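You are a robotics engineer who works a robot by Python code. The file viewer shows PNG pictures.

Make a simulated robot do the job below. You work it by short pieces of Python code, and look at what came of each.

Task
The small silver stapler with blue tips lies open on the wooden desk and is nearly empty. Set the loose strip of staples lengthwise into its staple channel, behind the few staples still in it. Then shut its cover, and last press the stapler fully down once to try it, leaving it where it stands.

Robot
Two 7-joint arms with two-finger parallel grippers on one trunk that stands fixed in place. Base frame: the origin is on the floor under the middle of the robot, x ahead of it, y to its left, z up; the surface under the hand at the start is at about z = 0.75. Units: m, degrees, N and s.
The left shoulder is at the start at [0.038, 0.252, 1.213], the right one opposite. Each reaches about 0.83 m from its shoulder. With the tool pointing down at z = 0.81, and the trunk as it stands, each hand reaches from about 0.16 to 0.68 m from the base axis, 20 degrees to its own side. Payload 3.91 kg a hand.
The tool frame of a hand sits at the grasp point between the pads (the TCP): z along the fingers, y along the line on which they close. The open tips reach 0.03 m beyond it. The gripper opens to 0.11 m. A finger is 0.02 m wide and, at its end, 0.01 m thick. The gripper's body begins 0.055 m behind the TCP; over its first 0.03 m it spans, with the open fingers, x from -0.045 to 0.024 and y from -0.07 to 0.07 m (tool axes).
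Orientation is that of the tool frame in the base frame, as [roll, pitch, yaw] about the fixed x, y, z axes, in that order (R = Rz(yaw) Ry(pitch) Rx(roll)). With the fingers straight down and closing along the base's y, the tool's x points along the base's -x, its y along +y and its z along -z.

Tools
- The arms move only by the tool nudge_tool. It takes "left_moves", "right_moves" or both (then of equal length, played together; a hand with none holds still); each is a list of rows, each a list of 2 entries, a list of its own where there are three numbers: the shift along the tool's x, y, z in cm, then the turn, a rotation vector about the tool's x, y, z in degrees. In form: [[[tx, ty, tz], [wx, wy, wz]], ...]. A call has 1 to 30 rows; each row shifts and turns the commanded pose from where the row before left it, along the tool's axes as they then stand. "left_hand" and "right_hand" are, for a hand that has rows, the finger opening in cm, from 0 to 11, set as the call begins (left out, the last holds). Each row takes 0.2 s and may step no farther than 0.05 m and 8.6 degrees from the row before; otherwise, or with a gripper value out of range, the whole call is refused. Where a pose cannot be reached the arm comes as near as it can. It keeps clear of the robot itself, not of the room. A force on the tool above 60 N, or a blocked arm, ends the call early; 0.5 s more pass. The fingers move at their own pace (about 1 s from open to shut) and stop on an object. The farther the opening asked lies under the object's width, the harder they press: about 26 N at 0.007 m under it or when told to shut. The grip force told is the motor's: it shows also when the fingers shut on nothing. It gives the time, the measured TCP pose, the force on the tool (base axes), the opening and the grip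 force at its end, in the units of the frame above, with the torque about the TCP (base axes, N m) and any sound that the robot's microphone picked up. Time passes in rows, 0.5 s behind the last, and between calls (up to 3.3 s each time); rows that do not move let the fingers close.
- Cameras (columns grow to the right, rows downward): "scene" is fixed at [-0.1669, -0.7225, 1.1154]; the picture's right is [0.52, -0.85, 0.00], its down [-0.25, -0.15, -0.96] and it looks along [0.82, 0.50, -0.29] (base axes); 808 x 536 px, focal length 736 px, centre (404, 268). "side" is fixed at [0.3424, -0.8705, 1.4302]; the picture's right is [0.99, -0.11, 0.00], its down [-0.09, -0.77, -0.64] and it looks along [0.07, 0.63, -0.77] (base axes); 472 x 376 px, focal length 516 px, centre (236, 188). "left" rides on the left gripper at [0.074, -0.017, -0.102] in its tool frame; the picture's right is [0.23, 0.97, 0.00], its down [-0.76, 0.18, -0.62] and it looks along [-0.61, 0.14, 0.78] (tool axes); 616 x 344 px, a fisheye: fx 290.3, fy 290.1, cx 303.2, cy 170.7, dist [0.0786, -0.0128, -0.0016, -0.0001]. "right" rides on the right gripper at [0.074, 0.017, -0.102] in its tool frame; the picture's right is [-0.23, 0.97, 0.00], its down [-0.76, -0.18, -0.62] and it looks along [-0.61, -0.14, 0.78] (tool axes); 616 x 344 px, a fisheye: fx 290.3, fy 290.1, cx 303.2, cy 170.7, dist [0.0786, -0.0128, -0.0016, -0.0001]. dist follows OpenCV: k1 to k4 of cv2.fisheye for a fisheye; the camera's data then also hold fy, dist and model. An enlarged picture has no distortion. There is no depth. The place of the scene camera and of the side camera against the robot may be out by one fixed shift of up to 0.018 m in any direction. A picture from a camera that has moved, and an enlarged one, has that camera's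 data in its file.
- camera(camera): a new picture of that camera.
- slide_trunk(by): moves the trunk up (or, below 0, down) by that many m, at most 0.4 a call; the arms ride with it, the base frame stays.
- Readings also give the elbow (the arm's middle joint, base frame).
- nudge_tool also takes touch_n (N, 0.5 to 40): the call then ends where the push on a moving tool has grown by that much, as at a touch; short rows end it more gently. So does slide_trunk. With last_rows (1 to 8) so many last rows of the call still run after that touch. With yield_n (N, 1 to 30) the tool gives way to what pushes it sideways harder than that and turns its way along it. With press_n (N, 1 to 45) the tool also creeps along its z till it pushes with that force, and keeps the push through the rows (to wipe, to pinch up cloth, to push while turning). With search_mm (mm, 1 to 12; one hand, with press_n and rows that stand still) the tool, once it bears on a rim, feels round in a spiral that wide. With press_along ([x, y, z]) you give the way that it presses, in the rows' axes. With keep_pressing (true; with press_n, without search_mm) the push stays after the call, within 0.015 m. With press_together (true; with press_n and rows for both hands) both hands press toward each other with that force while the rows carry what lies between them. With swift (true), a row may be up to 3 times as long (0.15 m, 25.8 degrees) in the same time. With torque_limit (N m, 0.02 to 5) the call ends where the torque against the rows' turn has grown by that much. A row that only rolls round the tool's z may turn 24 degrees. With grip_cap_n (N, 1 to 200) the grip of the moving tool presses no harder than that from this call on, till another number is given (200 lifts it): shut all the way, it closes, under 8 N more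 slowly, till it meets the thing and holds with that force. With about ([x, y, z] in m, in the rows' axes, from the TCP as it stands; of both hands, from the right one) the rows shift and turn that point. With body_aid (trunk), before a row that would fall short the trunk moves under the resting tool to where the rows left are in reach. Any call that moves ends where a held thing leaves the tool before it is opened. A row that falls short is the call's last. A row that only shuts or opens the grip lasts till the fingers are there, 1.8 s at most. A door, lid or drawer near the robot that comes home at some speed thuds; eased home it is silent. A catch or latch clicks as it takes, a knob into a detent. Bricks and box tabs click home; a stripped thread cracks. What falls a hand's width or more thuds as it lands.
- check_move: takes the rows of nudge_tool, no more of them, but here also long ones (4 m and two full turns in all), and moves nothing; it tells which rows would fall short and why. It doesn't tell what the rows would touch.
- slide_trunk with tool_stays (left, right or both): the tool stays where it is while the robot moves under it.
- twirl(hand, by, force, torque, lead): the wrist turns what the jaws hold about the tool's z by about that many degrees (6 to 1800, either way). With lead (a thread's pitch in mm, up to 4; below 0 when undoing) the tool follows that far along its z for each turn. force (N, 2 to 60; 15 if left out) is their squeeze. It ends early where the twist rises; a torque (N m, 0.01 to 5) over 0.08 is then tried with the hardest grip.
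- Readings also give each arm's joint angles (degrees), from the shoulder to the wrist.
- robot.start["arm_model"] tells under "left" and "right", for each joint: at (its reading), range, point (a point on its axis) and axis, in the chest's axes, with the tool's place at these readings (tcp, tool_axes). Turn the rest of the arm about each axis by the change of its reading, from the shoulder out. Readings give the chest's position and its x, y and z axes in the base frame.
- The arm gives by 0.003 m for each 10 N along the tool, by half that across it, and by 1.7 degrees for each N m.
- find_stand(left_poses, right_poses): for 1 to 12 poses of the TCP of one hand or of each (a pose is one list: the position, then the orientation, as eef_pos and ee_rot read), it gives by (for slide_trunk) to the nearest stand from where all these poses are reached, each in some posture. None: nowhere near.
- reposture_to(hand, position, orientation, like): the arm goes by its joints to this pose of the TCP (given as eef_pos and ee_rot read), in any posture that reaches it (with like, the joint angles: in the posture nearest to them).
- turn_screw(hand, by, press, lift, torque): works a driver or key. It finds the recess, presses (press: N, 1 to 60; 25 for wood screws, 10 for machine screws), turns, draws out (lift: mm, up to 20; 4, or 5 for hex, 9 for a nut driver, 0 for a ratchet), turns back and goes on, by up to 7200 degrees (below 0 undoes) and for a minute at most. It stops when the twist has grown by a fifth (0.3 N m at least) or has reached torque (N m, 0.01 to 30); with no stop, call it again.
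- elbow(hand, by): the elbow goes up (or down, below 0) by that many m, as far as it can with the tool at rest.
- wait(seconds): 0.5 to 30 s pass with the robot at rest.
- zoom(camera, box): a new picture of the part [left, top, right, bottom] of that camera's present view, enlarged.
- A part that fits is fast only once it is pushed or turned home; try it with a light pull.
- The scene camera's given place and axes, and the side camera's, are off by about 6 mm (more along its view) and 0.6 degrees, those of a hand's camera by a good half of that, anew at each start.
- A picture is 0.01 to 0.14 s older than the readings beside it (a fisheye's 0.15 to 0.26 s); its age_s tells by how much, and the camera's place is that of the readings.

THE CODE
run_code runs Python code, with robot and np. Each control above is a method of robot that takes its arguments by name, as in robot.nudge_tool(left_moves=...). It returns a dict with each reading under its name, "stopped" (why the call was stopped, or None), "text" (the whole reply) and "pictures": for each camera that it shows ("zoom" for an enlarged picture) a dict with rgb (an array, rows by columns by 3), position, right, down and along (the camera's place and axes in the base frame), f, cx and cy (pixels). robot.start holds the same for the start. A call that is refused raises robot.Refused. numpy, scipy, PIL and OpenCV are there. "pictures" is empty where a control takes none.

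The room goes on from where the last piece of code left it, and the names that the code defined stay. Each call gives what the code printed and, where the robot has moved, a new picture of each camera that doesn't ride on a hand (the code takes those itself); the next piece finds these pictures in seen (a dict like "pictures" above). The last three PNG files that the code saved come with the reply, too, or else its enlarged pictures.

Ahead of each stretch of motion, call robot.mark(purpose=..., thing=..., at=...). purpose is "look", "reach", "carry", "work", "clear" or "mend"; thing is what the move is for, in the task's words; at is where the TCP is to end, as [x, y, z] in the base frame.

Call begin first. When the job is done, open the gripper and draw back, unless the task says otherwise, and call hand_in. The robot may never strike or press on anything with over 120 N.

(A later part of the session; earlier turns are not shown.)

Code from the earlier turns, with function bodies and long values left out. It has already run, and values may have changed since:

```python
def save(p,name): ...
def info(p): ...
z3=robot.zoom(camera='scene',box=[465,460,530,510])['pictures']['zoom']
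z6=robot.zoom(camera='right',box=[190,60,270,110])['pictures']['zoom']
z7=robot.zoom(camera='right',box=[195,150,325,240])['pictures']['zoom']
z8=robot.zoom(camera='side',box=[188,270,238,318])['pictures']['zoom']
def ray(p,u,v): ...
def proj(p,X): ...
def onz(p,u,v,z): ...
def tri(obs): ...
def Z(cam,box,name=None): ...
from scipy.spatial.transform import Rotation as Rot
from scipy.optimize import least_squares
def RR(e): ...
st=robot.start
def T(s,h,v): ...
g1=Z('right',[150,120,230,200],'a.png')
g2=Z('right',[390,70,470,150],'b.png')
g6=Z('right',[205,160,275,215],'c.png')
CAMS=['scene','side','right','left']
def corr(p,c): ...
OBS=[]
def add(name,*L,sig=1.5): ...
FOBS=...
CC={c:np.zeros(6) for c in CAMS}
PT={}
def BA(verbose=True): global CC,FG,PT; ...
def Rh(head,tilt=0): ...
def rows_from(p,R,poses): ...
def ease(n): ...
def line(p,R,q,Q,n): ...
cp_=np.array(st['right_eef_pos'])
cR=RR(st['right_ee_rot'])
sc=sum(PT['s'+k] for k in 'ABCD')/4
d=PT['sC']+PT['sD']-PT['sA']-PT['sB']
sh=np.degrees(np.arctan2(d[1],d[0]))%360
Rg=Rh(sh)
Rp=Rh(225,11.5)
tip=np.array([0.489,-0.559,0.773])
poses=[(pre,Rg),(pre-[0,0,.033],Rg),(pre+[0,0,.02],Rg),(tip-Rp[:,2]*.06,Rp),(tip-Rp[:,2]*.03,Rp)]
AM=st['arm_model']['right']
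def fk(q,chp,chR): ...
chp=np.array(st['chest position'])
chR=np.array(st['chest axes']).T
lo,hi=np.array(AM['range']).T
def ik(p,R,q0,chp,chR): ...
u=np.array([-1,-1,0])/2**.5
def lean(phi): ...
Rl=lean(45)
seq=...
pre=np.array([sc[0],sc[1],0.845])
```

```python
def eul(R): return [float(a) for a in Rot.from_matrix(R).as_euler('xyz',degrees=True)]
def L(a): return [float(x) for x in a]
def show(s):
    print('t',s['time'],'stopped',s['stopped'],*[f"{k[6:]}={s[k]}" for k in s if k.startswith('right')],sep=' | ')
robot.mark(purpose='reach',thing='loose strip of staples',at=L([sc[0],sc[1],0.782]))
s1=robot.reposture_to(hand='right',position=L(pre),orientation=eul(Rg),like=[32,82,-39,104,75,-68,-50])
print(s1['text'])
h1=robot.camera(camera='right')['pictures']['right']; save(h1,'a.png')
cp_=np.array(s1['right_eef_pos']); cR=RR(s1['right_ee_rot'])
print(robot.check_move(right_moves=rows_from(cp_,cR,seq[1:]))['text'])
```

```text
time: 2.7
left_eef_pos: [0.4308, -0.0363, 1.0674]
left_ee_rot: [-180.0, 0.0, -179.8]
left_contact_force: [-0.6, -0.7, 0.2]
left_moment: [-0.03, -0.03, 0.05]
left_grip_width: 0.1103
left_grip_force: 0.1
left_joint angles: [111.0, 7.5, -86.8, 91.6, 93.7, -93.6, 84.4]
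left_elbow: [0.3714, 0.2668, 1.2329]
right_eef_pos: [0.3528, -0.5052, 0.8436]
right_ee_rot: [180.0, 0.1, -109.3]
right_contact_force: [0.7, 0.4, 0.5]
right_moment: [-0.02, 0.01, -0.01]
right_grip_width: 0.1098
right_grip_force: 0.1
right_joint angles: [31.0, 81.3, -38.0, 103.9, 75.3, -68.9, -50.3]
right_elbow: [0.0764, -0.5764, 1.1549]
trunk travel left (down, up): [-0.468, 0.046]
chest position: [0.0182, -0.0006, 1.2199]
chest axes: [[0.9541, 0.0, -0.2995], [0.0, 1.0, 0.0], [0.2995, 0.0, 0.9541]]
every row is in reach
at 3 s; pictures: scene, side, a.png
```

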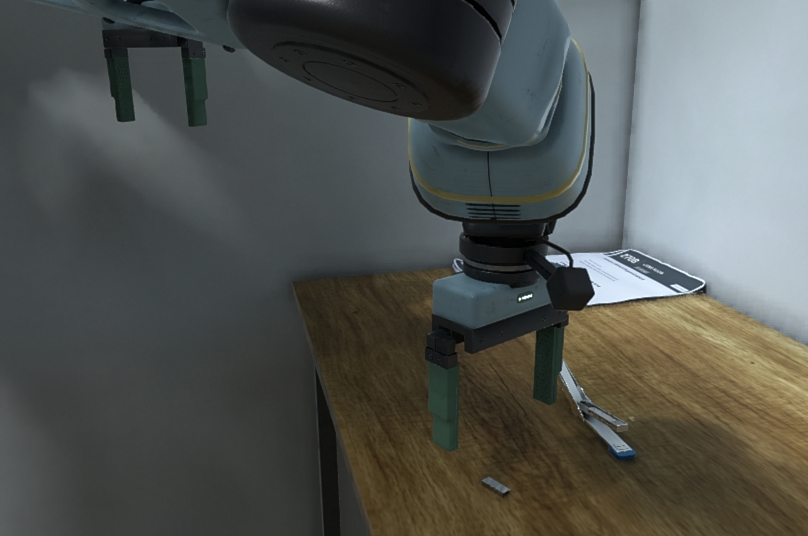

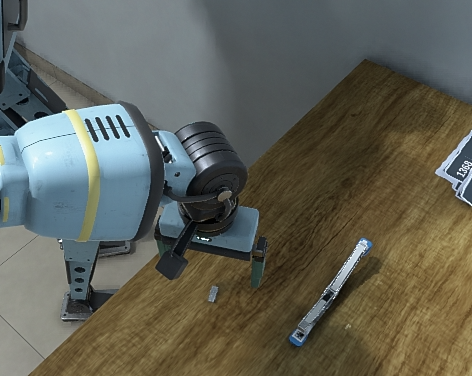

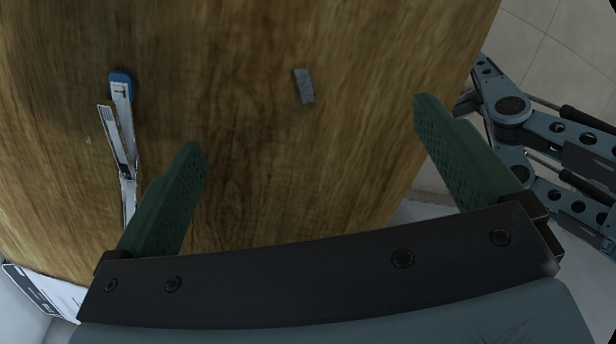

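```python
def C(cam,p): return corr(p,CC[cam])
k1=Z('right',[274,55,334,115],'a.png'); k2=Z('right',[60,65,180,200],'b.png'); k3=Z('scene',[420,355,570,455],'c.png')
for n in PT: print(n,proj(C('right',k1),PT[n]).round(0),proj(C('right',k2),PT[n]).round(0))
def tipc(s,sx,sy): return T(s,'right',[sx*FG[0],sy*(s['right_grip_width']/2+FG[1]),FG[2]])
for sx in(1,-1):
    for sy in (1,-1): print(sx,sy,proj(C('scene',k3),tipc(s1,sx,sy)))
```

```text
blade [-1247.  1852.] [396. 829.]
cheekL [-1138.   860.] [442. 412.]
frontL [-1477.   413.] [300. 224.]
frontR [-1645.   382.] [229. 211.]
hingeL [-1135.  1099.] [443. 512.]
pushR [-1351.   942.] [353. 447.]
sA [402. 432.] [1089.  232.]
sB [300. 454.] [1046.  242.]
sC [228. 170.] [1016.  122.]
sD [338. 144.] [1062.  111.]
scr1 [-3393. -7918.] [ -506. -3276.]
scr2 [-3120. -9385.] [ -390. -3892.]
spot [-1711.   714.] [201. 351.]
stapR [-1538.   537.] [274. 276.]
1 1 [209.207  508.8439]
1 -1 [698.154  278.1707]
-1 1 [120.0043 457.126 ]
-1 -1 [607.3853 236.7041]
at 3 s; pictures: a.png, b.png, c.png
```

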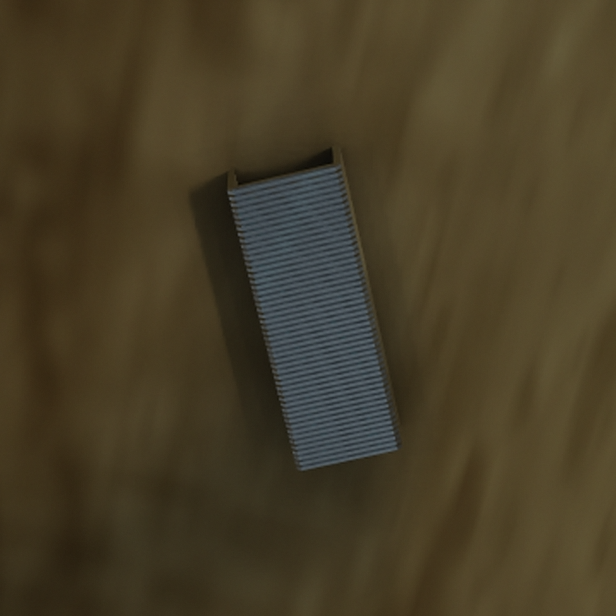

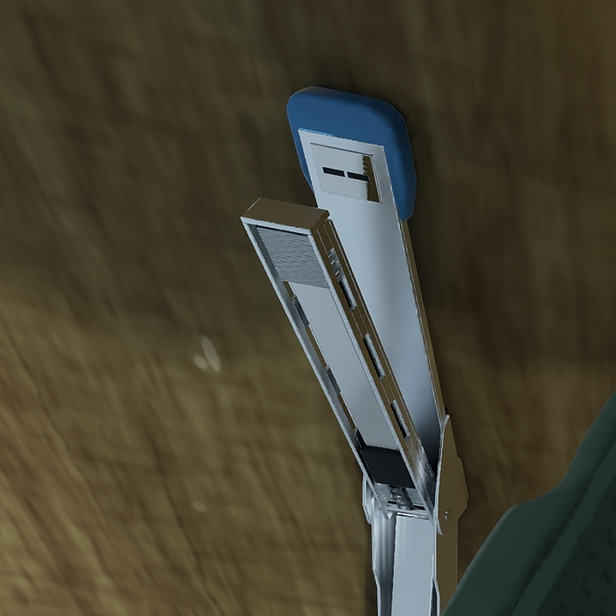

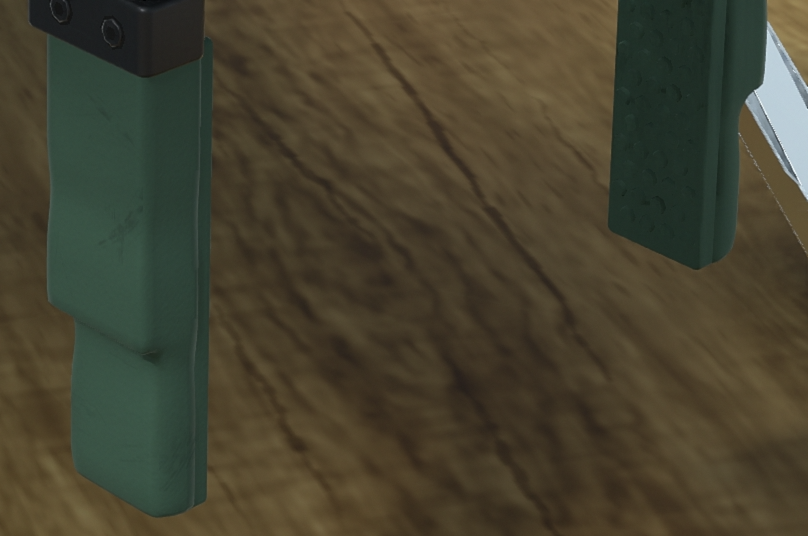

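```python
for n,uv in dict(sA=(398,450),sB=(298,471),sC=(228,190),sD=(338,163)).items(): add(n,('right',k1,*uv))
for n,uv in dict(frontL=(311,231),frontR=(240,217),cheekL=(447,414),hingeL=(448,515),pushR=(358,450),spot=(208,353),stapR=(281,280)).items(): add(n,('right',k2,*uv),sig=2)
add('legD',('scene',z3,460,406),('right',k1,341,147),('side',z8,197,254),sig=2)
add('legC',('scene',z3,537,363),('right',k1,229,171),('side',z8,243,263),sig=2)
for sx,sy,u_,v_ in((1,1,207,501),(1,-1,698,270),(-1,-1,608,230)): FOBS.append(('scene',k3,s1,'right',sx,sy,u_,v_,2))
BA()
k4=Z('right',[85,95,145,150],'a.png'); k5=Z('right',[95,140,155,195],'b.png'); k6=Z('scene',[525,332,600,382],'c.png')
```

```text
scene sA [-0.5 -0.3]
side sA [0.3 0.1]
right sA [0.6 3.2]
scene sB [-0.2 -0.4]
side sB [-0.4  0.9]
right sB [1.4 1.6]
scene sC [0.3 0. ]
side sC [-0.4  0.6]
right sC [0.6 1.4]
scene sD [0.2 0.3]
side sD [-0.5 -0.1]
right sD [-0.2  0.5]
scene frontL [-0.2  0.3]
side frontL [ 0.2 -1.7]
scene frontR [-0.3 -0.1]
side frontR [0.1 0.6]
scene pushR [-0.2 -0.4]
side pushR [ 2.5 -0.7]
right pushR [-0.9 -2.2]
left pushR [ 0.4 -0.3]
scene stapR [ 1.5 -0.2]
side stapR [-0.1 -0.3]
right stapR [ 0.6 -0.8]
left stapR [-0.5 -0.3]
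scene hingeL [-0.1 -0.5]
right hingeL [ 0.  -2.3]
left hingeL [0.5 0.2]
scene blade [-0.7 -0.9]
side blade [0.7 1.4]
right blade [-0.1 -1.5]
left blade [-0.5  1. ]
scene spot [-0.3  0.2]
side spot [0.3 0.2]
right spot [-1.7 -0.5]
left spot [ 1.1 -0.4]
scene cheekL [-0.6  0.9]
right cheekL [-1.   0.4]
scene scr1 [-0. -0.]
side scr1 [0. 0.]
scene scr2 [-0.3 -0.3]
side scr2 [0.2 0.5]
right sA [ 0.4 -1.3]
right sB [ 0.3 -0.8]
right sC [ 0.6 -0. ]
right sD [0.1 0.3]
right frontL [-1.5 -0.8]
right frontR [-0.4 -0.1]
right cheekL [-0.7  1.3]
right hingeL [-1.5 -0.3]
right pushR [-0.2 -0.4]
right spot [-0.4  1.2]
right stapR [1.3 1.1]
scene legD [-2.1 -0.2]
right legD [-3.7 -1.6]
side legD [-0.9 -2.1]
scene legC [-0.3 -0.1]
right legC [-0.2 -0.5]
side legC [ 0.4 -0.5]
scene right 1 1 [0.6 1.1]
scene right -1 1 [ 1.2 -0.8]
scene right 1 -1 [-1.3 -2.4]
scene left 1 1 [0.7 1.4]
scene left -1 1 [0.2 0.9]
scene left 1 -1 [-0.9 -0.4]
right right 1 -1 [-0.2  0.6]
right right -1 -1 [ 0.  -0.6]
right right 1 1 [0.4 1.1]
right right -1 1 [-1.1  2.8]
left left 1 -1 [0.2 0.2]
left left -1 -1 [-1.4  0.8]
left left 1 1 [0.5 0.2]
left left -1 1 [-0.3 -1. ]
scene right 1 1 [8.5 5.2]
scene right 1 -1 [7.7 1.3]
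scene right -1 -1 [ 6.9 -0. ]
scene [ 8.4 -7.6 -4.7] [-0.09 -0.05  1.04]
side [ 6.7  1.3 -8.6] [ 0.66 -0.27 -0.27]
right [-2.8 -3.   5.1] [0.21 0.51 0.21]
left [-2.  -2.  -1.3] [ 0.01  0.71 -0.37]
finger [0.0098 0.0008 0.0296] cost 34.144330517171745
blade [ 0.5865 -0.4617  0.7942] [0.9 0.5 1.4]
cheekL [ 0.5047 -0.5321  0.7492] [0.8 0.4 1.3]
frontL [ 0.4639 -0.5759  0.7763] [0.6 0.3 1.2]
frontR [ 0.4724 -0.584   0.7757] [0.6 0.3 1.2]
hingeL [ 0.5212 -0.5148  0.7581] [0.6 0.3 1.2]
legC [ 0.3531 -0.5163  0.7471] [0.2 0.3 1.1]
legD [ 0.3444 -0.5132  0.7472] [0.3 0.3 1.1]
pushR [ 0.5149 -0.5396  0.7638] [0.6 0.3 1.2]
sA [ 0.353  -0.4894  0.7515] [0.2 0.3 1.1]
sB [ 0.3614 -0.4925  0.7517] [0.2 0.2 1.1]
sC [ 0.3531 -0.5162  0.7516] [0.2 0.2 1.1]
sD [ 0.3445 -0.5132  0.7514] [0.2 0.2 1.1]
scr1 [ 0.3145 -0.4725  1.0438] [2.  1.1 1.2]
scr2 [ 0.3255 -0.4725  1.0438] [2.  1.1 1.2]
spot [ 0.539  -0.5718  0.7459] [0.7 0.4 1.3]
stapR [ 0.4811 -0.5728  0.7724] [0.5 0.3 1.2]
at 3 s; pictures: a.png, b.png, c.png
```

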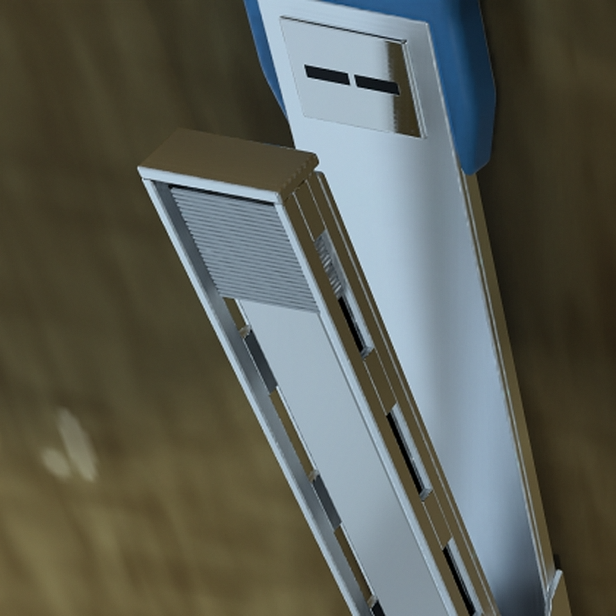

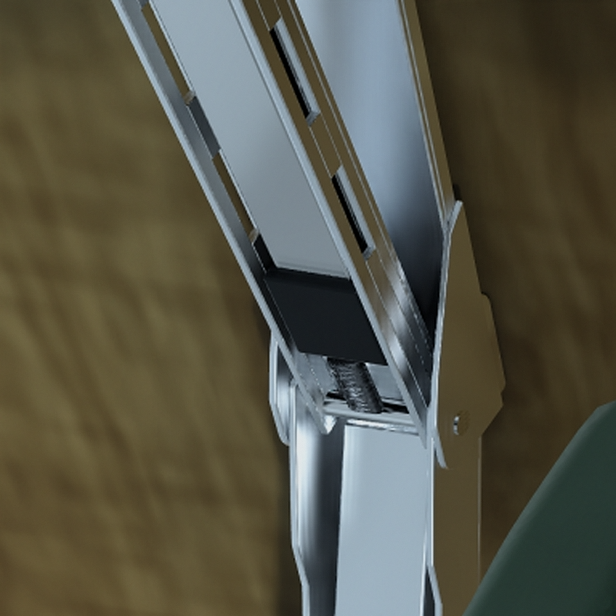

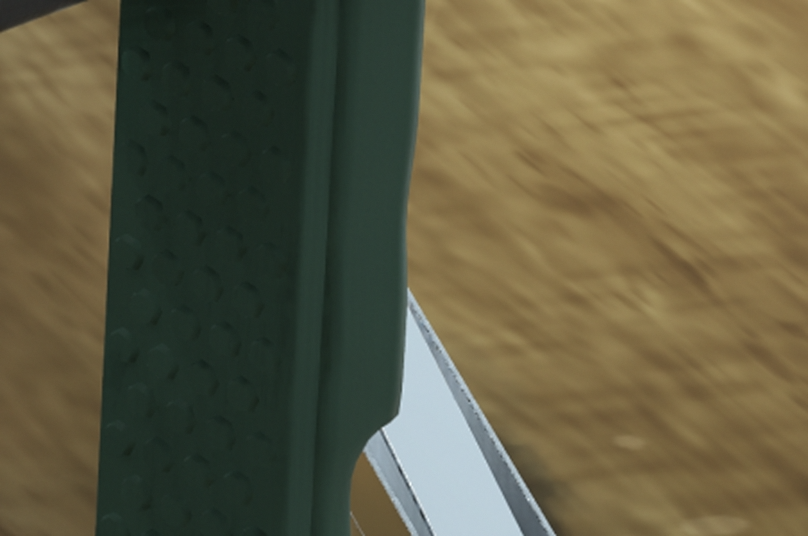

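```python
cp_=pre.copy(); cR=Rg.copy()
def go(poses,**kw):
    global cp_,cR
    s=robot.nudge_tool(right_moves=rows_from(cp_,cR,poses),**kw)
    cp_,cR=poses[-1]
    show(s); print('cmd',cp_,'err mm',((np.array(s['right_eef_pos'])-cp_)*1000).round(1),Rot.from_matrix(cR.T@RR(s['right_ee_rot'])).as_rotvec(degrees=True).round(2))
    for l in s['text'].split('\n'):
        if not l.startswith(('left','right','time','chest','trunk')): print(l)
    return s
s2=go(line(cp_,cR,np.array([0.3528,-0.5038,0.790]),Rg,7),right_hand=2.0)
m1=Z('right',[275,85,355,165],'a.png'); m2=Z('scene',[460,455,535,505],'b.png'); m3=Z('side',[183,262,243,310],'c.png')
```

```text
t | 4.4 | stopped | None | eef_pos=[0.3527, -0.5039, 0.7875] | ee_rot=[-179.9, 0.0, -109.3] | contact_force=[0.7, 0.1, -0.5] | moment=[-0.04, -0.01, -0.03] | grip_width=0.0201 | grip_force=0.1 | joint angles=[29.6, 74.6, -40.3, 97.7, 69.7, -65.8, -51.6] | elbow=[0.0847, -0.5698, 1.1145] | joints allow a turn about the tool's z of=[330.0, -120.0]
cmd [ 0.3528 -0.5038  0.79  ] err mm [-0.1 -0.1 -2.5] [ 0.1  -0.   -0.08]
at 4 s; pictures: scene, side, a.png, b.png, c.png
```

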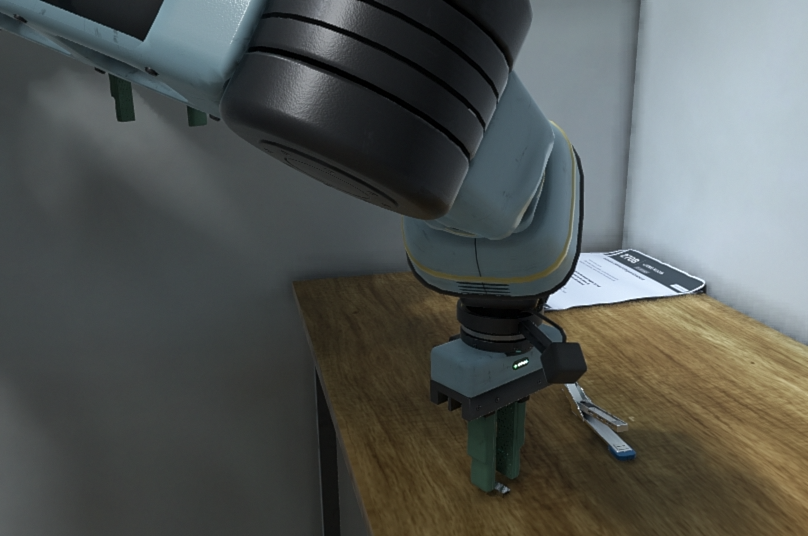

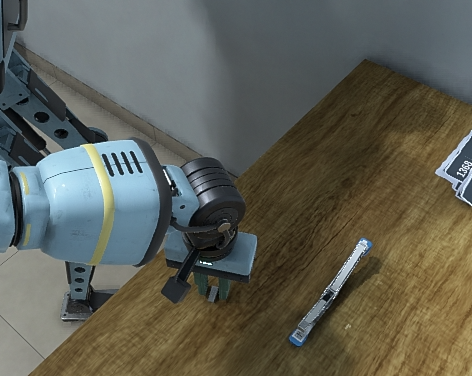

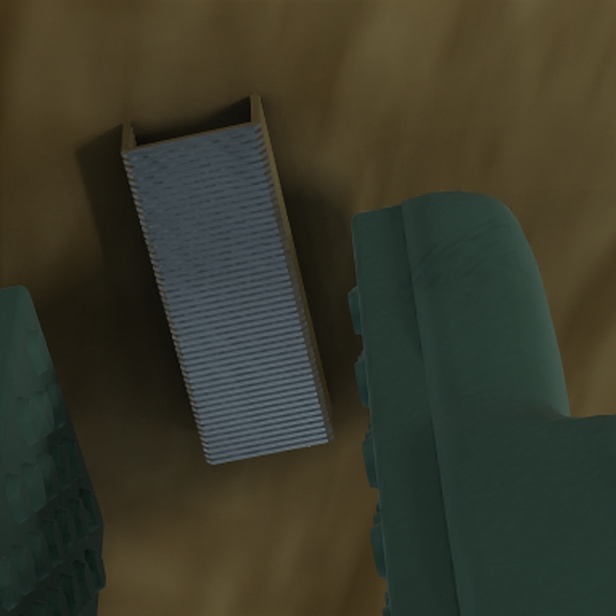

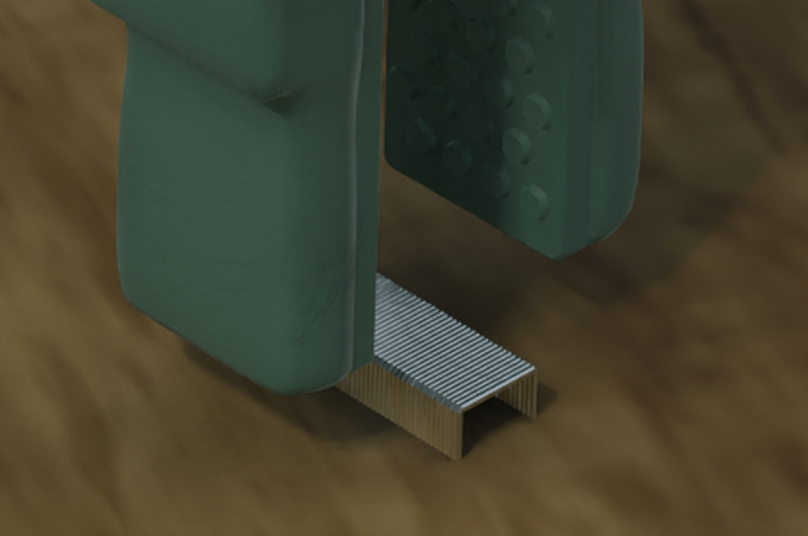

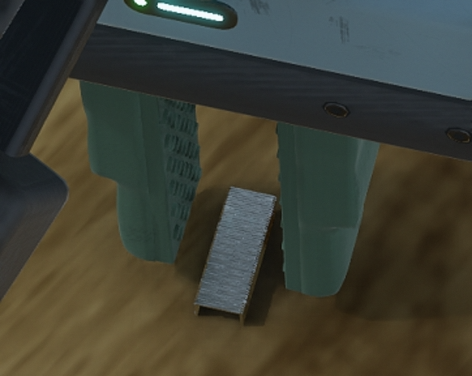

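```python
STATES={'s0':st,'s1':s1,'s2':s2}
PS={}  # id(pic)->state name for right-camera pictures
for p in (z6,z7,g1,g2,g6): PS[id(p)]='s0'
for p in (k1,k2,k4,k5): PS[id(p)]='s1'
PS[id(m1)]='s2'
for n,uv in dict(sC=(122,152),sD=(257,121),sA=(329,441),sB=(208,465),legC=(124,124),legD=(260,93)).items(): add(n,('right',m1,*uv),sig=2)
for cam,p,sx,sy,u_,v_ in(('right',m1,1,1,352,214),('right',m1,1,-1,24,285),('scene',m2,1,1,374,358),('scene',m2,1,-1,556,261),('scene',m2,-1,-1,384,163),('side',m3,1,1,174,262),('side',m3,1,-1,285,289)): FOBS.append((cam,p,s2,'right',sx,sy,u_,v_,2))
add('frontL',('right',k4,281,195),sig=2);add('frontR',('right',k4,137,168),sig=2);add('stapR',('right',k4,223,295),sig=2)
add('hingeL',('right',k5,462,423),sig=2);add('pushR',('right',k5,264,276),sig=2);add('cheekL',('right',k5,461,200),sig=3)
SC={}
def sname(s): return [k for k in STATES if STATES[k] is s][0]
def tpose(k,c=None):
    c=SC.get(k,np.zeros(6)) if c is None else c; s=STATES[k]
    return np.array(s['right_eef_pos'])+c[:3],Rot.from_rotvec(c[3:]).as_matrix()@RR(s['right_ee_rot'])
def C(cam,p,cc=None,scs=None):
    cc=CC if cc is None else cc; scs=SC if scs is None else scs
    q=corr(p,cc[cam])
    if cam=='right' and id(p) in PS:
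        k=PS[id(p)];c=scs.get(k,np.zeros(6));t=np.array(STATES[k]['right_eef_pos']);D=Rot.from_rotvec(c[3:]).as_matrix()
        q['position']=t+c[:3]+D@(q['position']-t)
        for a in('right','down','along'): q[a]=D@q[a]
    return q
def BA(thr=2.5,pr=True):
    global CC,PT,FG,SC
    names=sorted({o[2] for o in OBS}); sk=list(STATES); ns=len(sk)
    P0=[tri([(C(o[0],o[1]),o[3],o[4]) for o in OBS if o[2]==n])[0] for n in names]
    x0=np.concatenate([np.concatenate([CC[c] for c in CAMS]),FG,np.concatenate([SC.get(k,np.zeros(6)) for k in sk]),np.ravel(P0)])
    def un(x): return {c:x[6*i:6*i+6] for i,c in enumerate(CAMS)},x[24:27],dict(zip(sk,x[27:27+6*ns].reshape(-1,6))),dict(zip(names,x[27+6*ns:].reshape(-1,3)))
    def res(x,det=False):
        Cc,fg,S,P=un(x); r=[];cache={}
        def cp(cam,p):
            if id(p) not in cache: cache[id(p)]=C(cam,p,Cc,S)
            return cache[id(p)]
        TP={k:tpose(k,S[k]) for k in sk}
        for cam,p,n,u,v,s in OBS:
            e=(proj(cp(cam,p),P[n])-[u,v]); r+=list(e/s)
            if det and np.abs(e).max()>thr: print(cam,PS.get(id(p)),n,e.round(1))
        for cam,p,s_,h,sx,sy,u,v,s in FOBS:
            l=np.array([sx*fg[0],sy*(s_[h+'_grip_width']/2+fg[1]),fg[2]])
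            if h=='left': X=T(s_,h,l); s=s*(3 if cam=='scene' else 2)
            else: t,R=TP[sname(s_)]; X=t+R@l
            e=proj(cp(cam,p),X)-[u,v]; r+=list(e/s)
            if det and np.abs(e).max()>thr: print(cam,sname(s_),h,sx,sy,e.round(1))
        for c in CAMS:
            sp,sr=(0.012,0.6) if c in('scene','side') else (0.003,0.4)
            r+=list(Cc[c][:3]/sp)+list(Cc[c][3:]/np.radians(sr))
        for k in sk: r+=list(S[k][:3]/0.0007)+list(S[k][3:]/np.radians(0.15))
        r+=list((fg-[0.01,0,0.03])/[0.0005,0.001,0.001])
        return np.array(r)
    s=least_squares(res,x0,loss='soft_l1',x_scale=0.001,max_nfev=25)
    CC,FG,SC,PT=un(s.x); res(s.x,True)
    for c in CAMS: print(c,(CC[c][:3]*1000).round(1),np.degrees(CC[c][3:]).round(2))
    for c in sk: print(c,(SC[c][:3]*1000).round(1),np.degrees(SC[c][3:]).round(2))
    print('finger',FG,'cost',s.cost)
    t,R=tpose(sk[-1])
    if pr:
        for n in names: print(n,PT[n],'tool mm',(R.T@(PT[n]-t)*1000).round(2))
BA()
```

```text
right s0 sA [-0.1  2.9]
right s0 pushR [-0.9 -2.5]
scene None stapR [3.6 0. ]
scene None legD [-4.3 -0.5]
side None legD [-1.8 -2.9]
right s2 legC [-2.2 -3.5]
right s1 cheekL [-2.5 -0.1]
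scene s0 right 1 1 [3.3 0.8]
scene s0 left 1 1 [ 4.1 -1.3]
right s0 right 1 -1 [20.6 19.3]
right s0 right -1 -1 [13.6  5.4]
right s0 right 1 1 [ 4.8 29.5]
right s0 right -1 1 [ 2.8 16.9]
left s0 left 1 -1 [-0.9  4. ]
left s0 left -1 -1 [-1.3 -5.9]
left s0 left -1 1 [ 3.4 -7.2]
scene s1 right 1 1 [-3. -0.]
scene s1 right 1 -1 [-3.1  0.7]
right s2 right 1 1 [ -2.1 -14.2]
right s2 right 1 -1 [ -0.9 -16.8]
scene s2 right 1 1 [2.7 1.4]
scene s2 right 1 -1 [ 4.8 -1.2]
scene s2 right -1 -1 [10.   0.7]
scene [ 7.5 -5.2 -5.4] [0.13 0.05 0.79]
side [ 4.   0.6 -8.9] [ 0.56 -0.17 -0.41]
right [-2.9 -4.8  3.7] [-0.11  0.27 -0.02]
left [-1.  -1.6 -1.1] [ 0.06  0.35 -0.38]
s0 [ 0.3 -0.1 -0.6] [-0.02  0.01 -0.08]
s1 [-1.3 -0.   1.1] [ 0.01  0.03 -0.02]
s2 [ 0.6  0.  -0.1] [ 0.02 -0.03  0.02]
finger [0.0093 0.0007 0.0295] cost 102.55648099910641
blade [ 0.5849 -0.4634  0.7965] tool mm [-114.7  -205.28   -8.54]
cheekL [ 0.5032 -0.5338  0.7517] tool mm [ -21.22 -151.32   36.07]
frontL [ 0.4624 -0.5774  0.7785] tool mm [  33.42 -127.23    9.15]
frontR [ 0.4709 -0.5855  0.7781] tool mm [  38.28 -137.94    9.66]
hingeL [ 0.5197 -0.5164  0.7606] tool mm [ -43.04 -161.18   27.16]
legC [ 0.352  -0.5179  0.7488] tool mm [13.75 -3.3  38.64]
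legD [ 0.3432 -0.5148  0.7489] tool mm [13.72  5.99 38.55]
pushR [ 0.5133 -0.5412  0.7663] tool mm [ -17.55 -163.29   21.53]
sA [ 0.3519 -0.4912  0.7531] tool mm [-11.45   5.6   34.32]
sB [ 0.3602 -0.4943  0.7533] tool mm [-11.33  -3.31  34.12]
sC [ 0.3519 -0.5179  0.7533] tool mm [13.74 -3.29 34.13]
sD [ 0.3434 -0.5149  0.753 ] tool mm [13.73  5.76 34.37]
scr1 [ 0.3126 -0.4733  1.0441] tool mm [ -15.52   47.92 -256.74]
scr2 [ 0.3237 -0.4733  1.0441] tool mm [ -19.15   37.52 -256.75]
spot [ 0.5374 -0.5735  0.7488] tool mm [   4.95 -196.68   39.06]
stapR [ 0.4796 -0.5745  0.7748] tool mm [  24.97 -142.5    12.91]
at 4 s; pictures: none, as the robot has not moved
```

```python
for cam,p,s_,h,sx,sy,u_,v_,s in FOBS:
    if cam=='right': print(s_['right_grip_width'],sx,sy,round((u_-p['cx'])/p['f'],4),round((v_-p['cy'])/p['f'],4),p['f'],p['cx'],p['cy'])
print(info(m1)); 
for p,s in((g1,st),(k1,s1),(m1,s2)):
    R=RR(s['right_ee_rot']); print(R.T@(p['position']-s['right_eef_pos']),R.T@p['along'],R.T@p['right'])
m4=Z('right',[235,85,385,235],'a.png'); PS[id(m4)]='s2'
h2=robot.camera(camera='right')['pictures']['right']; save(h2,'b.png')
```

```text
0.1098 1 -1 -0.3827 -0.111 1939.2 1113.1 386.2
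0.1098 -1 -1 -0.3265 -0.0073 1939.2 1113.1 386.2
0.1098 1 1 0.4004 -0.2768 1781.4 -546.2 724.1
0.1098 -1 1 0.3987 -0.1505 1781.4 -546.2 724.1
0.0201 1 1 0.0627 -0.2056 2161.1 216.6 658.3
0.0201 1 -1 -0.0891 -0.1727 2161.1 216.6 658.3
{'position': array([ 0.3117, -0.5644,  0.8887]), 'right': array([-0.8444,  0.5357, -0.0009]), 'down': array([0.4178, 0.6597, 0.6247]), 'along': array([ 0.3352,  0.5271, -0.7808]), 'f': 2161.1, 'cx': 216.6, 'cy': 658.3, 'age_s': 0.182, 'rgb': (616, 616, 3)}
[ 0.0733  0.0181 -0.1014] [-0.6048 -0.1415  0.7837] [-0.2262  0.9741  0.0012]
[ 0.0719  0.0166 -0.1019] [-0.6074 -0.1386  0.7822] [-0.2267  0.974  -0.0036]
[ 0.0707  0.0185 -0.1012] [-0.6083 -0.1408  0.781 ] [-0.2265  0.974  -0.0008]
at 4 s; pictures: a.png, b.png
```

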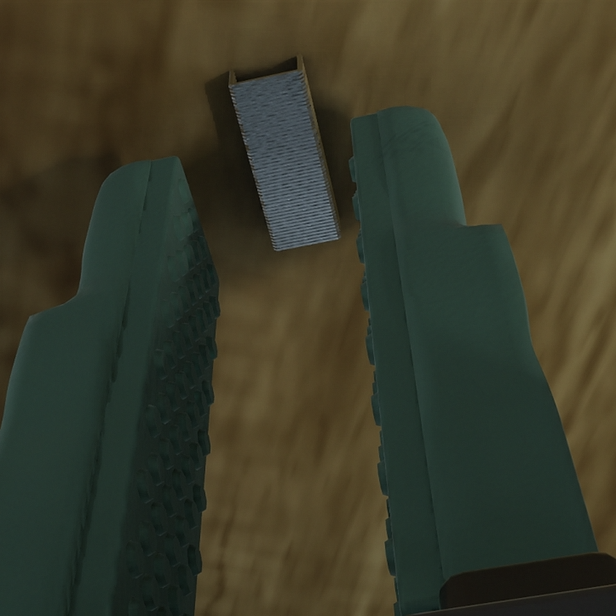

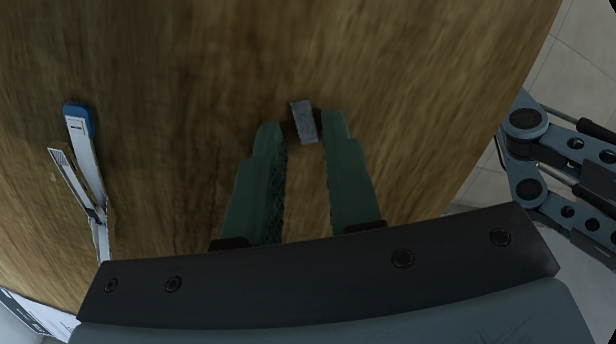

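```python
r=robot.camera(camera='right'); print(r['text']); print(info(r['pictures']['right']))
CP=np.array([0.074,0.017,-0.102]); M_=np.array([[-0.2265,0.974,0],[-0.762,-0.1772,-0.623],[-0.6068,-0.1411,0.7822]]).T
U,_,Vt=np.linalg.svd(M_); CRt=U@Vt
def tool_from_cam(p):
    R=np.stack([p['right'],p['down'],p['along']],1);U,_,Vt=np.linalg.svd(R);R=U@Vt@CRt.T
    return p['position']-R@CP,R
def C(cam,p,cc=None,scs=None):
    cc=CC if cc is None else cc; scs=SC if scs is None else scs
    if cam=='right':
        k=PS[id(p)]; t,R=tpose(k,scs.get(k,np.zeros(6))); p=dict(p); p['position']=t+R@CP; p['right'],p['down'],p['along']=(R@CRt).T
    return corr(p,cc[cam])
BA()
for k,p in(('s0',g1),('s1',k1),('s2',m1)):
    t,R=tool_from_cam(p); print(k,'cam-derived minus reading',(t-STATES[k]['right_eef_pos'])*1000,Rot.from_matrix(R@RR(STATES[k]['right_ee_rot']).T).as_rotvec(degrees=True))
```

```text
taken
{'position': array([ 0.3117, -0.5644,  0.8887]), 'right': array([-0.8444,  0.5357, -0.0009]), 'down': array([0.4178, 0.6597, 0.6247]), 'along': array([ 0.3352,  0.5271, -0.7808]), 'f': 290.3, 'cx': 303.2, 'cy': 170.7, 'fy': 290.1, 'dist': array([ 0.0786, -0.0128, -0.0016, -0.0001]), 'model': 'fisheye', 'age_s': 0.182, 'rgb': (344, 616, 3)}
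scene None stapR [ 2.5 -0.6]
right s1 spot [2.6 0.1]
right s2 sA [2.3 5.3]
right s2 sB [1.  5.2]
scene s0 left 1 1 [-0.1 -2.8]
scene s0 left 1 -1 [-0.3 -3. ]
right s0 right -1 -1 [ 0.4 -5. ]
left s0 left 1 -1 [-0.7  2.6]
left s0 left -1 1 [ 1.2 -2.6]
scene s2 right 1 1 [-4.6 -0.1]
scene s2 right 1 -1 [-0.5 -3.3]
scene s2 right -1 -1 [-1.9 -5.3]
side s2 right 1 -1 [ 4.7 -3.2]
scene [ 6.1 -4.6 -5.5] [0.17 0.18 0.7 ]
side [ 2.6 -2.9 -6. ] [ 0.23 -0.08 -0.29]
right [ 0.6 -3.3  5.7] [ 0.17 -0.25  0.06]
left [-0.5 -1.7 -1.5] [ 0.09  0.19 -0.36]
s0 [-0.2 -0.3 -0.4] [-0.02  0.04 -0.04]
s1 [-0.3 -0.1  1. ] [-0.04 -0.01  0.02]
s2 [0.9 0.6 0.1] [0.07 0.01 0.01]
finger [0.0097 0.0008 0.0297] cost 35.810565910334184
blade [ 0.5836 -0.4647  0.7972] tool mm [-112.39 -204.35   -9.3 ]
cheekL [ 0.5018 -0.5349  0.7529] tool mm [ -19.07 -150.34   34.89]
frontL [ 0.4615 -0.578   0.7793] tool mm [  34.93 -126.5     8.41]
frontR [ 0.4699 -0.5861  0.7788] tool mm [  39.81 -137.19    8.86]
hingeL [ 0.5184 -0.5176  0.7617] tool mm [ -40.86 -160.25   26.11]
legC [ 0.3515 -0.5186  0.7492] tool mm [15.16 -3.07 38.38]
legD [ 0.3428 -0.5155  0.7492] tool mm [15.18  6.17 38.3 ]
pushR [ 0.5119 -0.5422  0.7673] tool mm [ -15.51 -162.31   20.43]
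sA [ 0.3516 -0.4918  0.7533] tool mm [-10.09   5.7   34.23]
sB [ 0.3599 -0.4949  0.7536] tool mm [-9.9  -3.19 33.96]
sC [ 0.3515 -0.5185  0.7537] tool mm [15.14 -3.02 33.87]
sD [ 0.343  -0.5155  0.7534] tool mm [15.08  5.98 34.16]
scr1 [ 0.3128 -0.4729  1.0439] tool mm [ -15.44   48.26 -256.38]
scr2 [ 0.3237 -0.473   1.044 ] tool mm [ -19.01   37.9  -256.42]
spot [ 0.5359 -0.5745  0.7501] tool mm [   7.09 -195.55   37.71]
stapR [ 0.4783 -0.5752  0.7759] tool mm [  26.72 -141.43   11.83]
s0 cam-derived minus reading [ 0.4267  1.0517 -0.7451] [-0.0379  0.1436  0.0147]
s1 cam-derived minus reading [ 0.7761  2.0866 -0.0597] [ 0.1162  0.1699 -0.0147]
s2 cam-derived minus reading [-0.2999  3.8637 -0.6323] [ 0.112  -0.0173  0.0012]
at 4 s; pictures: none, as the robot has not moved
```

```python
s3=go(line(cp_,cR,cp_+cR@np.array([0.002,0.0013,0.0060]),cR,4)); STATES['s3']=s3
n1=Z('right',[265,85,355,175],'a.png'); PS[id(n1)]='s3'; n2=Z('scene',[460,455,535,505],'b.png'); n3=Z('side',[183,268,243,316],'c.png')
```

```text
t | 5.4 | stopped | None | eef_pos=[0.3494, -0.5049, 0.7839] | ee_rot=[-180.0, -0.1, -109.3] | contact_force=[0.3, -0.1, 0.6] | moment=[0.02, 0.01, 0.01] | grip_width=0.0201 | grip_force=0.0 | joint angles=[29.2, 74.5, -40.4, 97.4, 69.5, -65.2, -51.7] | elbow=[0.08, -0.5686, 1.1135] | joints allow a turn about the tool's z of=[340.0, -120.0]
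cmd [ 0.3509 -0.5053  0.784 ] err mm [-1.5  0.4 -0.1] [ 0.    0.1  -0.08]
at 5 s; pictures: scene, side, a.png, b.png, c.png
```

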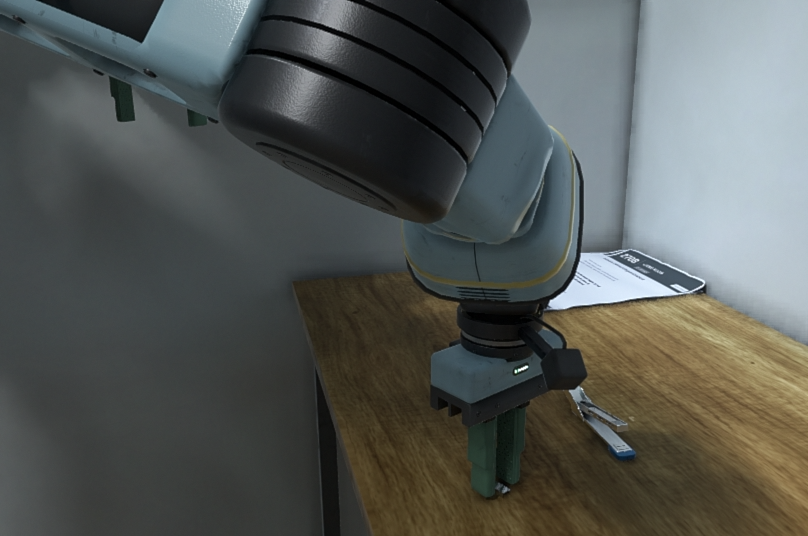

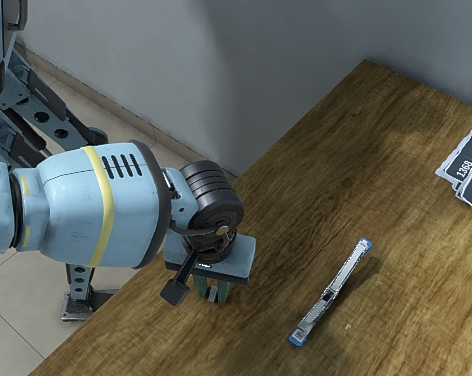

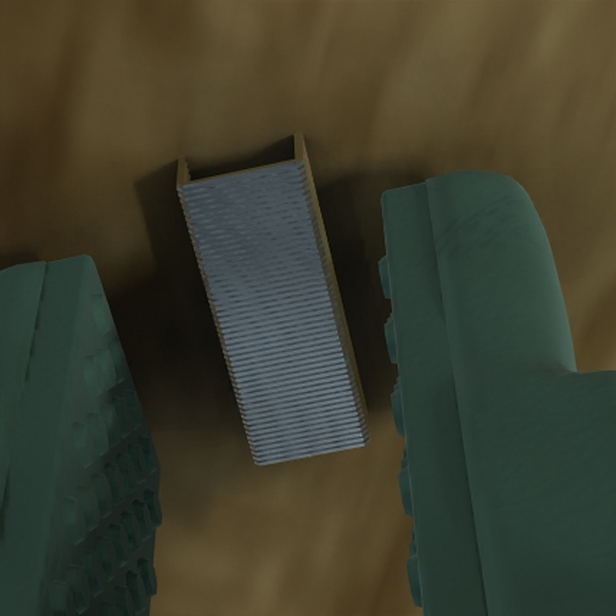

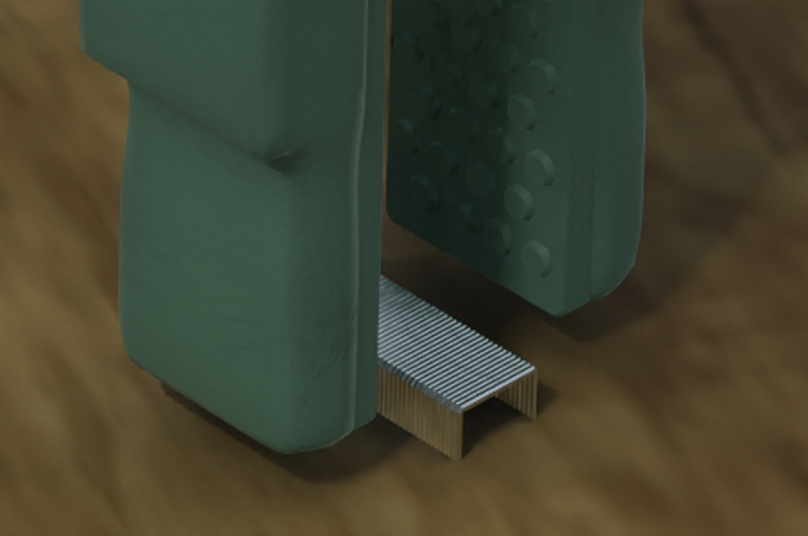

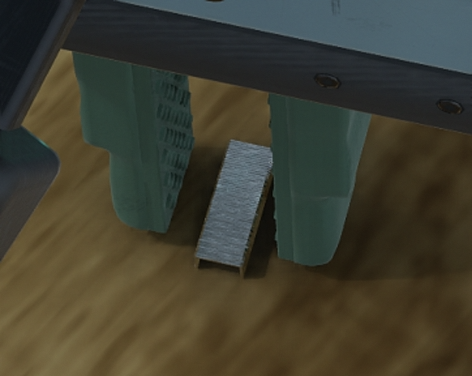

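```python
for n,uv in dict(sC=(177,187),sD=(301,158),sA=(365,445),sB=(255,466),legC=(178,159),legD=(303,132)).items(): add(n,('right',n1,*uv),sig=2)
for cam,p,sx,sy,u_,v_ in(('right',n1,1,1,382,190),('right',n1,1,-1,90,254),('scene',n2,1,1,378,416),('scene',n2,1,-1,560,318),('scene',n2,-1,-1,388,220),('side',n3,1,1,166,232),('side',n3,1,-1,277,259)): FOBS.append((cam,p,s3,'right',sx,sy,u_,v_,2))
BA()
for k in STATES: print(k,tpose(k)[0])
for a,b in(((378,416),(166,232)),((560,318),(277,259))): print(tri([(C('scene',n2),*a),(C('side',n3),*b)]))
```

```text
scene None stapR [ 2.5 -0.6]
scene None legD [-3.3 -0.2]
side None legD [-2.8 -2.2]
right s2 sA [1.8 4.2]
right s2 sB [1.  4.2]
scene s0 left 1 1 [-0.3 -3.4]
scene s0 left -1 1 [-1.6 -2.9]
scene s0 left 1 -1 [-0.7 -3.6]
right s0 right -1 -1 [ 1.  -5.1]
left s0 left 1 -1 [-0.7  3.1]
left s0 left -1 1 [ 1.4 -2.7]
scene s2 right 1 1 [-5.5 -0.2]
scene s2 right 1 -1 [-1.8 -2.8]
scene s2 right -1 -1 [-3.2 -4.8]
side s2 right 1 -1 [ 3.9 -3.3]
scene s3 right 1 -1 [ 3.9 -0.4]
scene s3 right -1 -1 [ 2.2 -3.1]
side s3 right 1 1 [7.3 1.2]
side s3 right 1 -1 [ 9.  -1.5]
scene [ 6.  -4.1 -4.9] [0.22 0.19 0.68]
side [ 1.6 -3.2 -4.5] [ 0.2  -0.04 -0.3 ]
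right [ 0.4 -3.4  5.8] [ 0.13 -0.22  0.07]
left [-0.3 -1.6 -1.3] [ 0.15  0.11 -0.35]
s0 [-0.6 -0.5 -0.4] [-0.05  0.08 -0.07]
s1 [-0.8 -0.2  1.3] [-0.06 -0.02  0.03]
s2 [0.4 0.6 0.6] [ 0.07  0.02 -0.02]
s3 [ 3.   0.3 -0.5] [0.03 0.02 0.04]
finger [0.0097 0.0008 0.0297] cost 54.33500312117919
blade [ 0.5828 -0.4649  0.7978] tool mm [-113.47 -204.35  -14.62]
cheekL [ 0.501  -0.535   0.7536] tool mm [ -20.4  -150.34   29.73]
frontL [ 0.4608 -0.578   0.7799] tool mm [  33.55 -126.49    3.51]
frontR [ 0.4692 -0.5861  0.7794] tool mm [  38.42 -137.15    3.94]
hingeL [ 0.5176 -0.5177  0.7624] tool mm [ -42.15 -160.26   20.91]
legC [ 0.3511 -0.5186  0.7498] tool mm [13.63 -3.37 33.65]
legD [ 0.3423 -0.5156  0.7498] tool mm [13.63  5.88 33.59]
pushR [ 0.5111 -0.5423  0.768 ] tool mm [ -16.81 -162.28   15.29]
sA [ 0.3511 -0.492   0.7538] tool mm [-11.53   5.34  29.54]
sB [ 0.3594 -0.4951  0.7542] tool mm [-11.32  -3.5   29.22]
sC [ 0.351  -0.5186  0.7543] tool mm [13.64 -3.31 29.13]
sD [ 0.3425 -0.5156  0.754 ] tool mm [13.59  5.67 29.45]
scr1 [ 0.3124 -0.473   1.0438] tool mm [ -16.25   48.37 -260.39]
scr2 [ 0.3233 -0.4731  1.0439] tool mm [ -19.79   38.03 -260.48]
spot [ 0.535  -0.5745  0.7508] tool mm [   5.73 -195.45   32.5 ]
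stapR [ 0.4775 -0.5752  0.7765] tool mm [  25.36 -141.37    6.84]
s0 [ 0.3179 -0.4018  0.9947]
s1 [ 0.352  -0.5054  0.8449]
s2 [ 0.3531 -0.5033  0.7881]
s3 [ 0.3524 -0.5046  0.7834]
(array([ 0.3376, -0.5106,  0.7549]), [np.float64(0.1), np.float64(0.1)])
(array([ 0.3577, -0.5178,  0.7547]), [np.float64(0.1), np.float64(0.1)])
at 5 s; pictures: none, as the robot has not moved
```

```python
n1b=Z('right',[265,85,355,175],'a.png'); PS[id(n1b)]='s3'; n2b=Z('scene',[460,455,535,505],'b.png'); n3b=Z('side',[183,268,243,316],'c.png')
print(n1['position'],n1b['position'],n1['age_s'],n1b['age_s'],tool_from_cam(n1b)[0])
```

```text
[ 0.3098 -0.5659  0.8851] [ 0.3098 -0.5659  0.8851] 0.18 0.18 [ 0.3503 -0.5017  0.7831]
at 5 s; pictures: a.png, b.png, c.png
```

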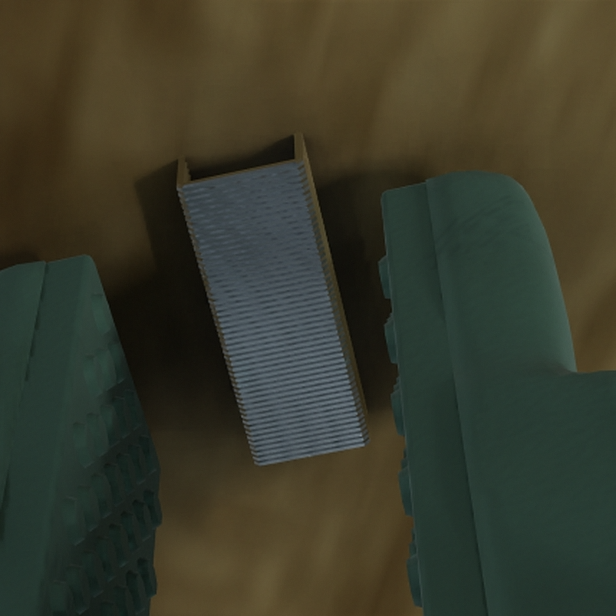

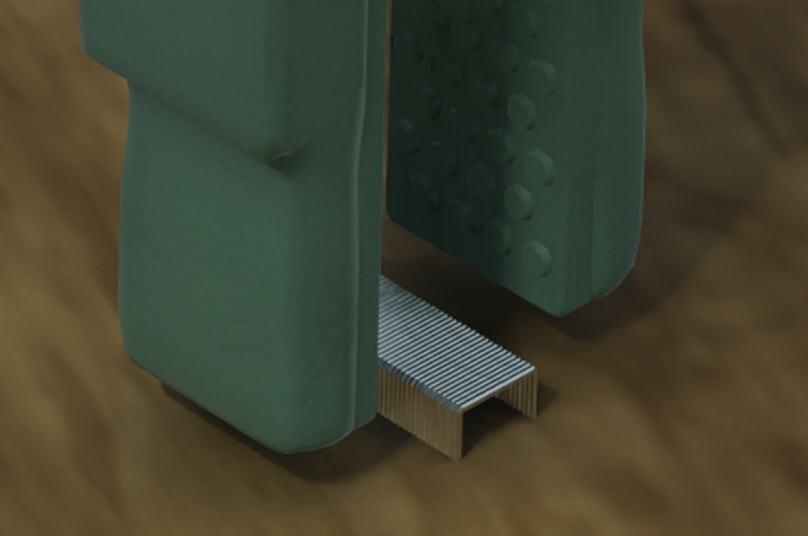

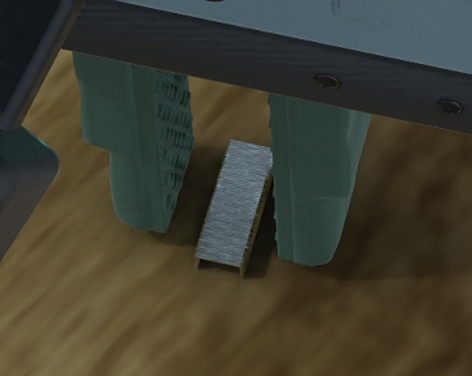

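```python
s4=robot.wait(seconds=0.5); show(s4); STATES['s4']=s4
o1=Z('right',[265,85,355,175],'a.png'); PS[id(o1)]='s4'; o2=Z('scene',[460,455,535,505],'b.png'); o3=Z('side',[183,268,243,316],'c.png')
print(tool_from_cam(o1)[0])
```

```text
t | 5.9 | stopped | None | eef_pos=[0.3494, -0.5048, 0.7841] | ee_rot=[-180.0, -0.1, -109.3] | contact_force=[0.2, 0.7, 1.0] | mean force=[-0.28, 0.54, 0.12] | moment=[0.02, 0.0, -0.02] | grip_width=0.0201 | grip_force=0.0 | joint angles=[29.2, 74.5, -40.4, 97.4, 69.5, -65.2, -51.7] | elbow=[0.08, -0.5686, 1.1135]
[ 0.3503 -0.5017  0.7832]
at 6 s; pictures: scene, side, a.png, b.png, c.png
```

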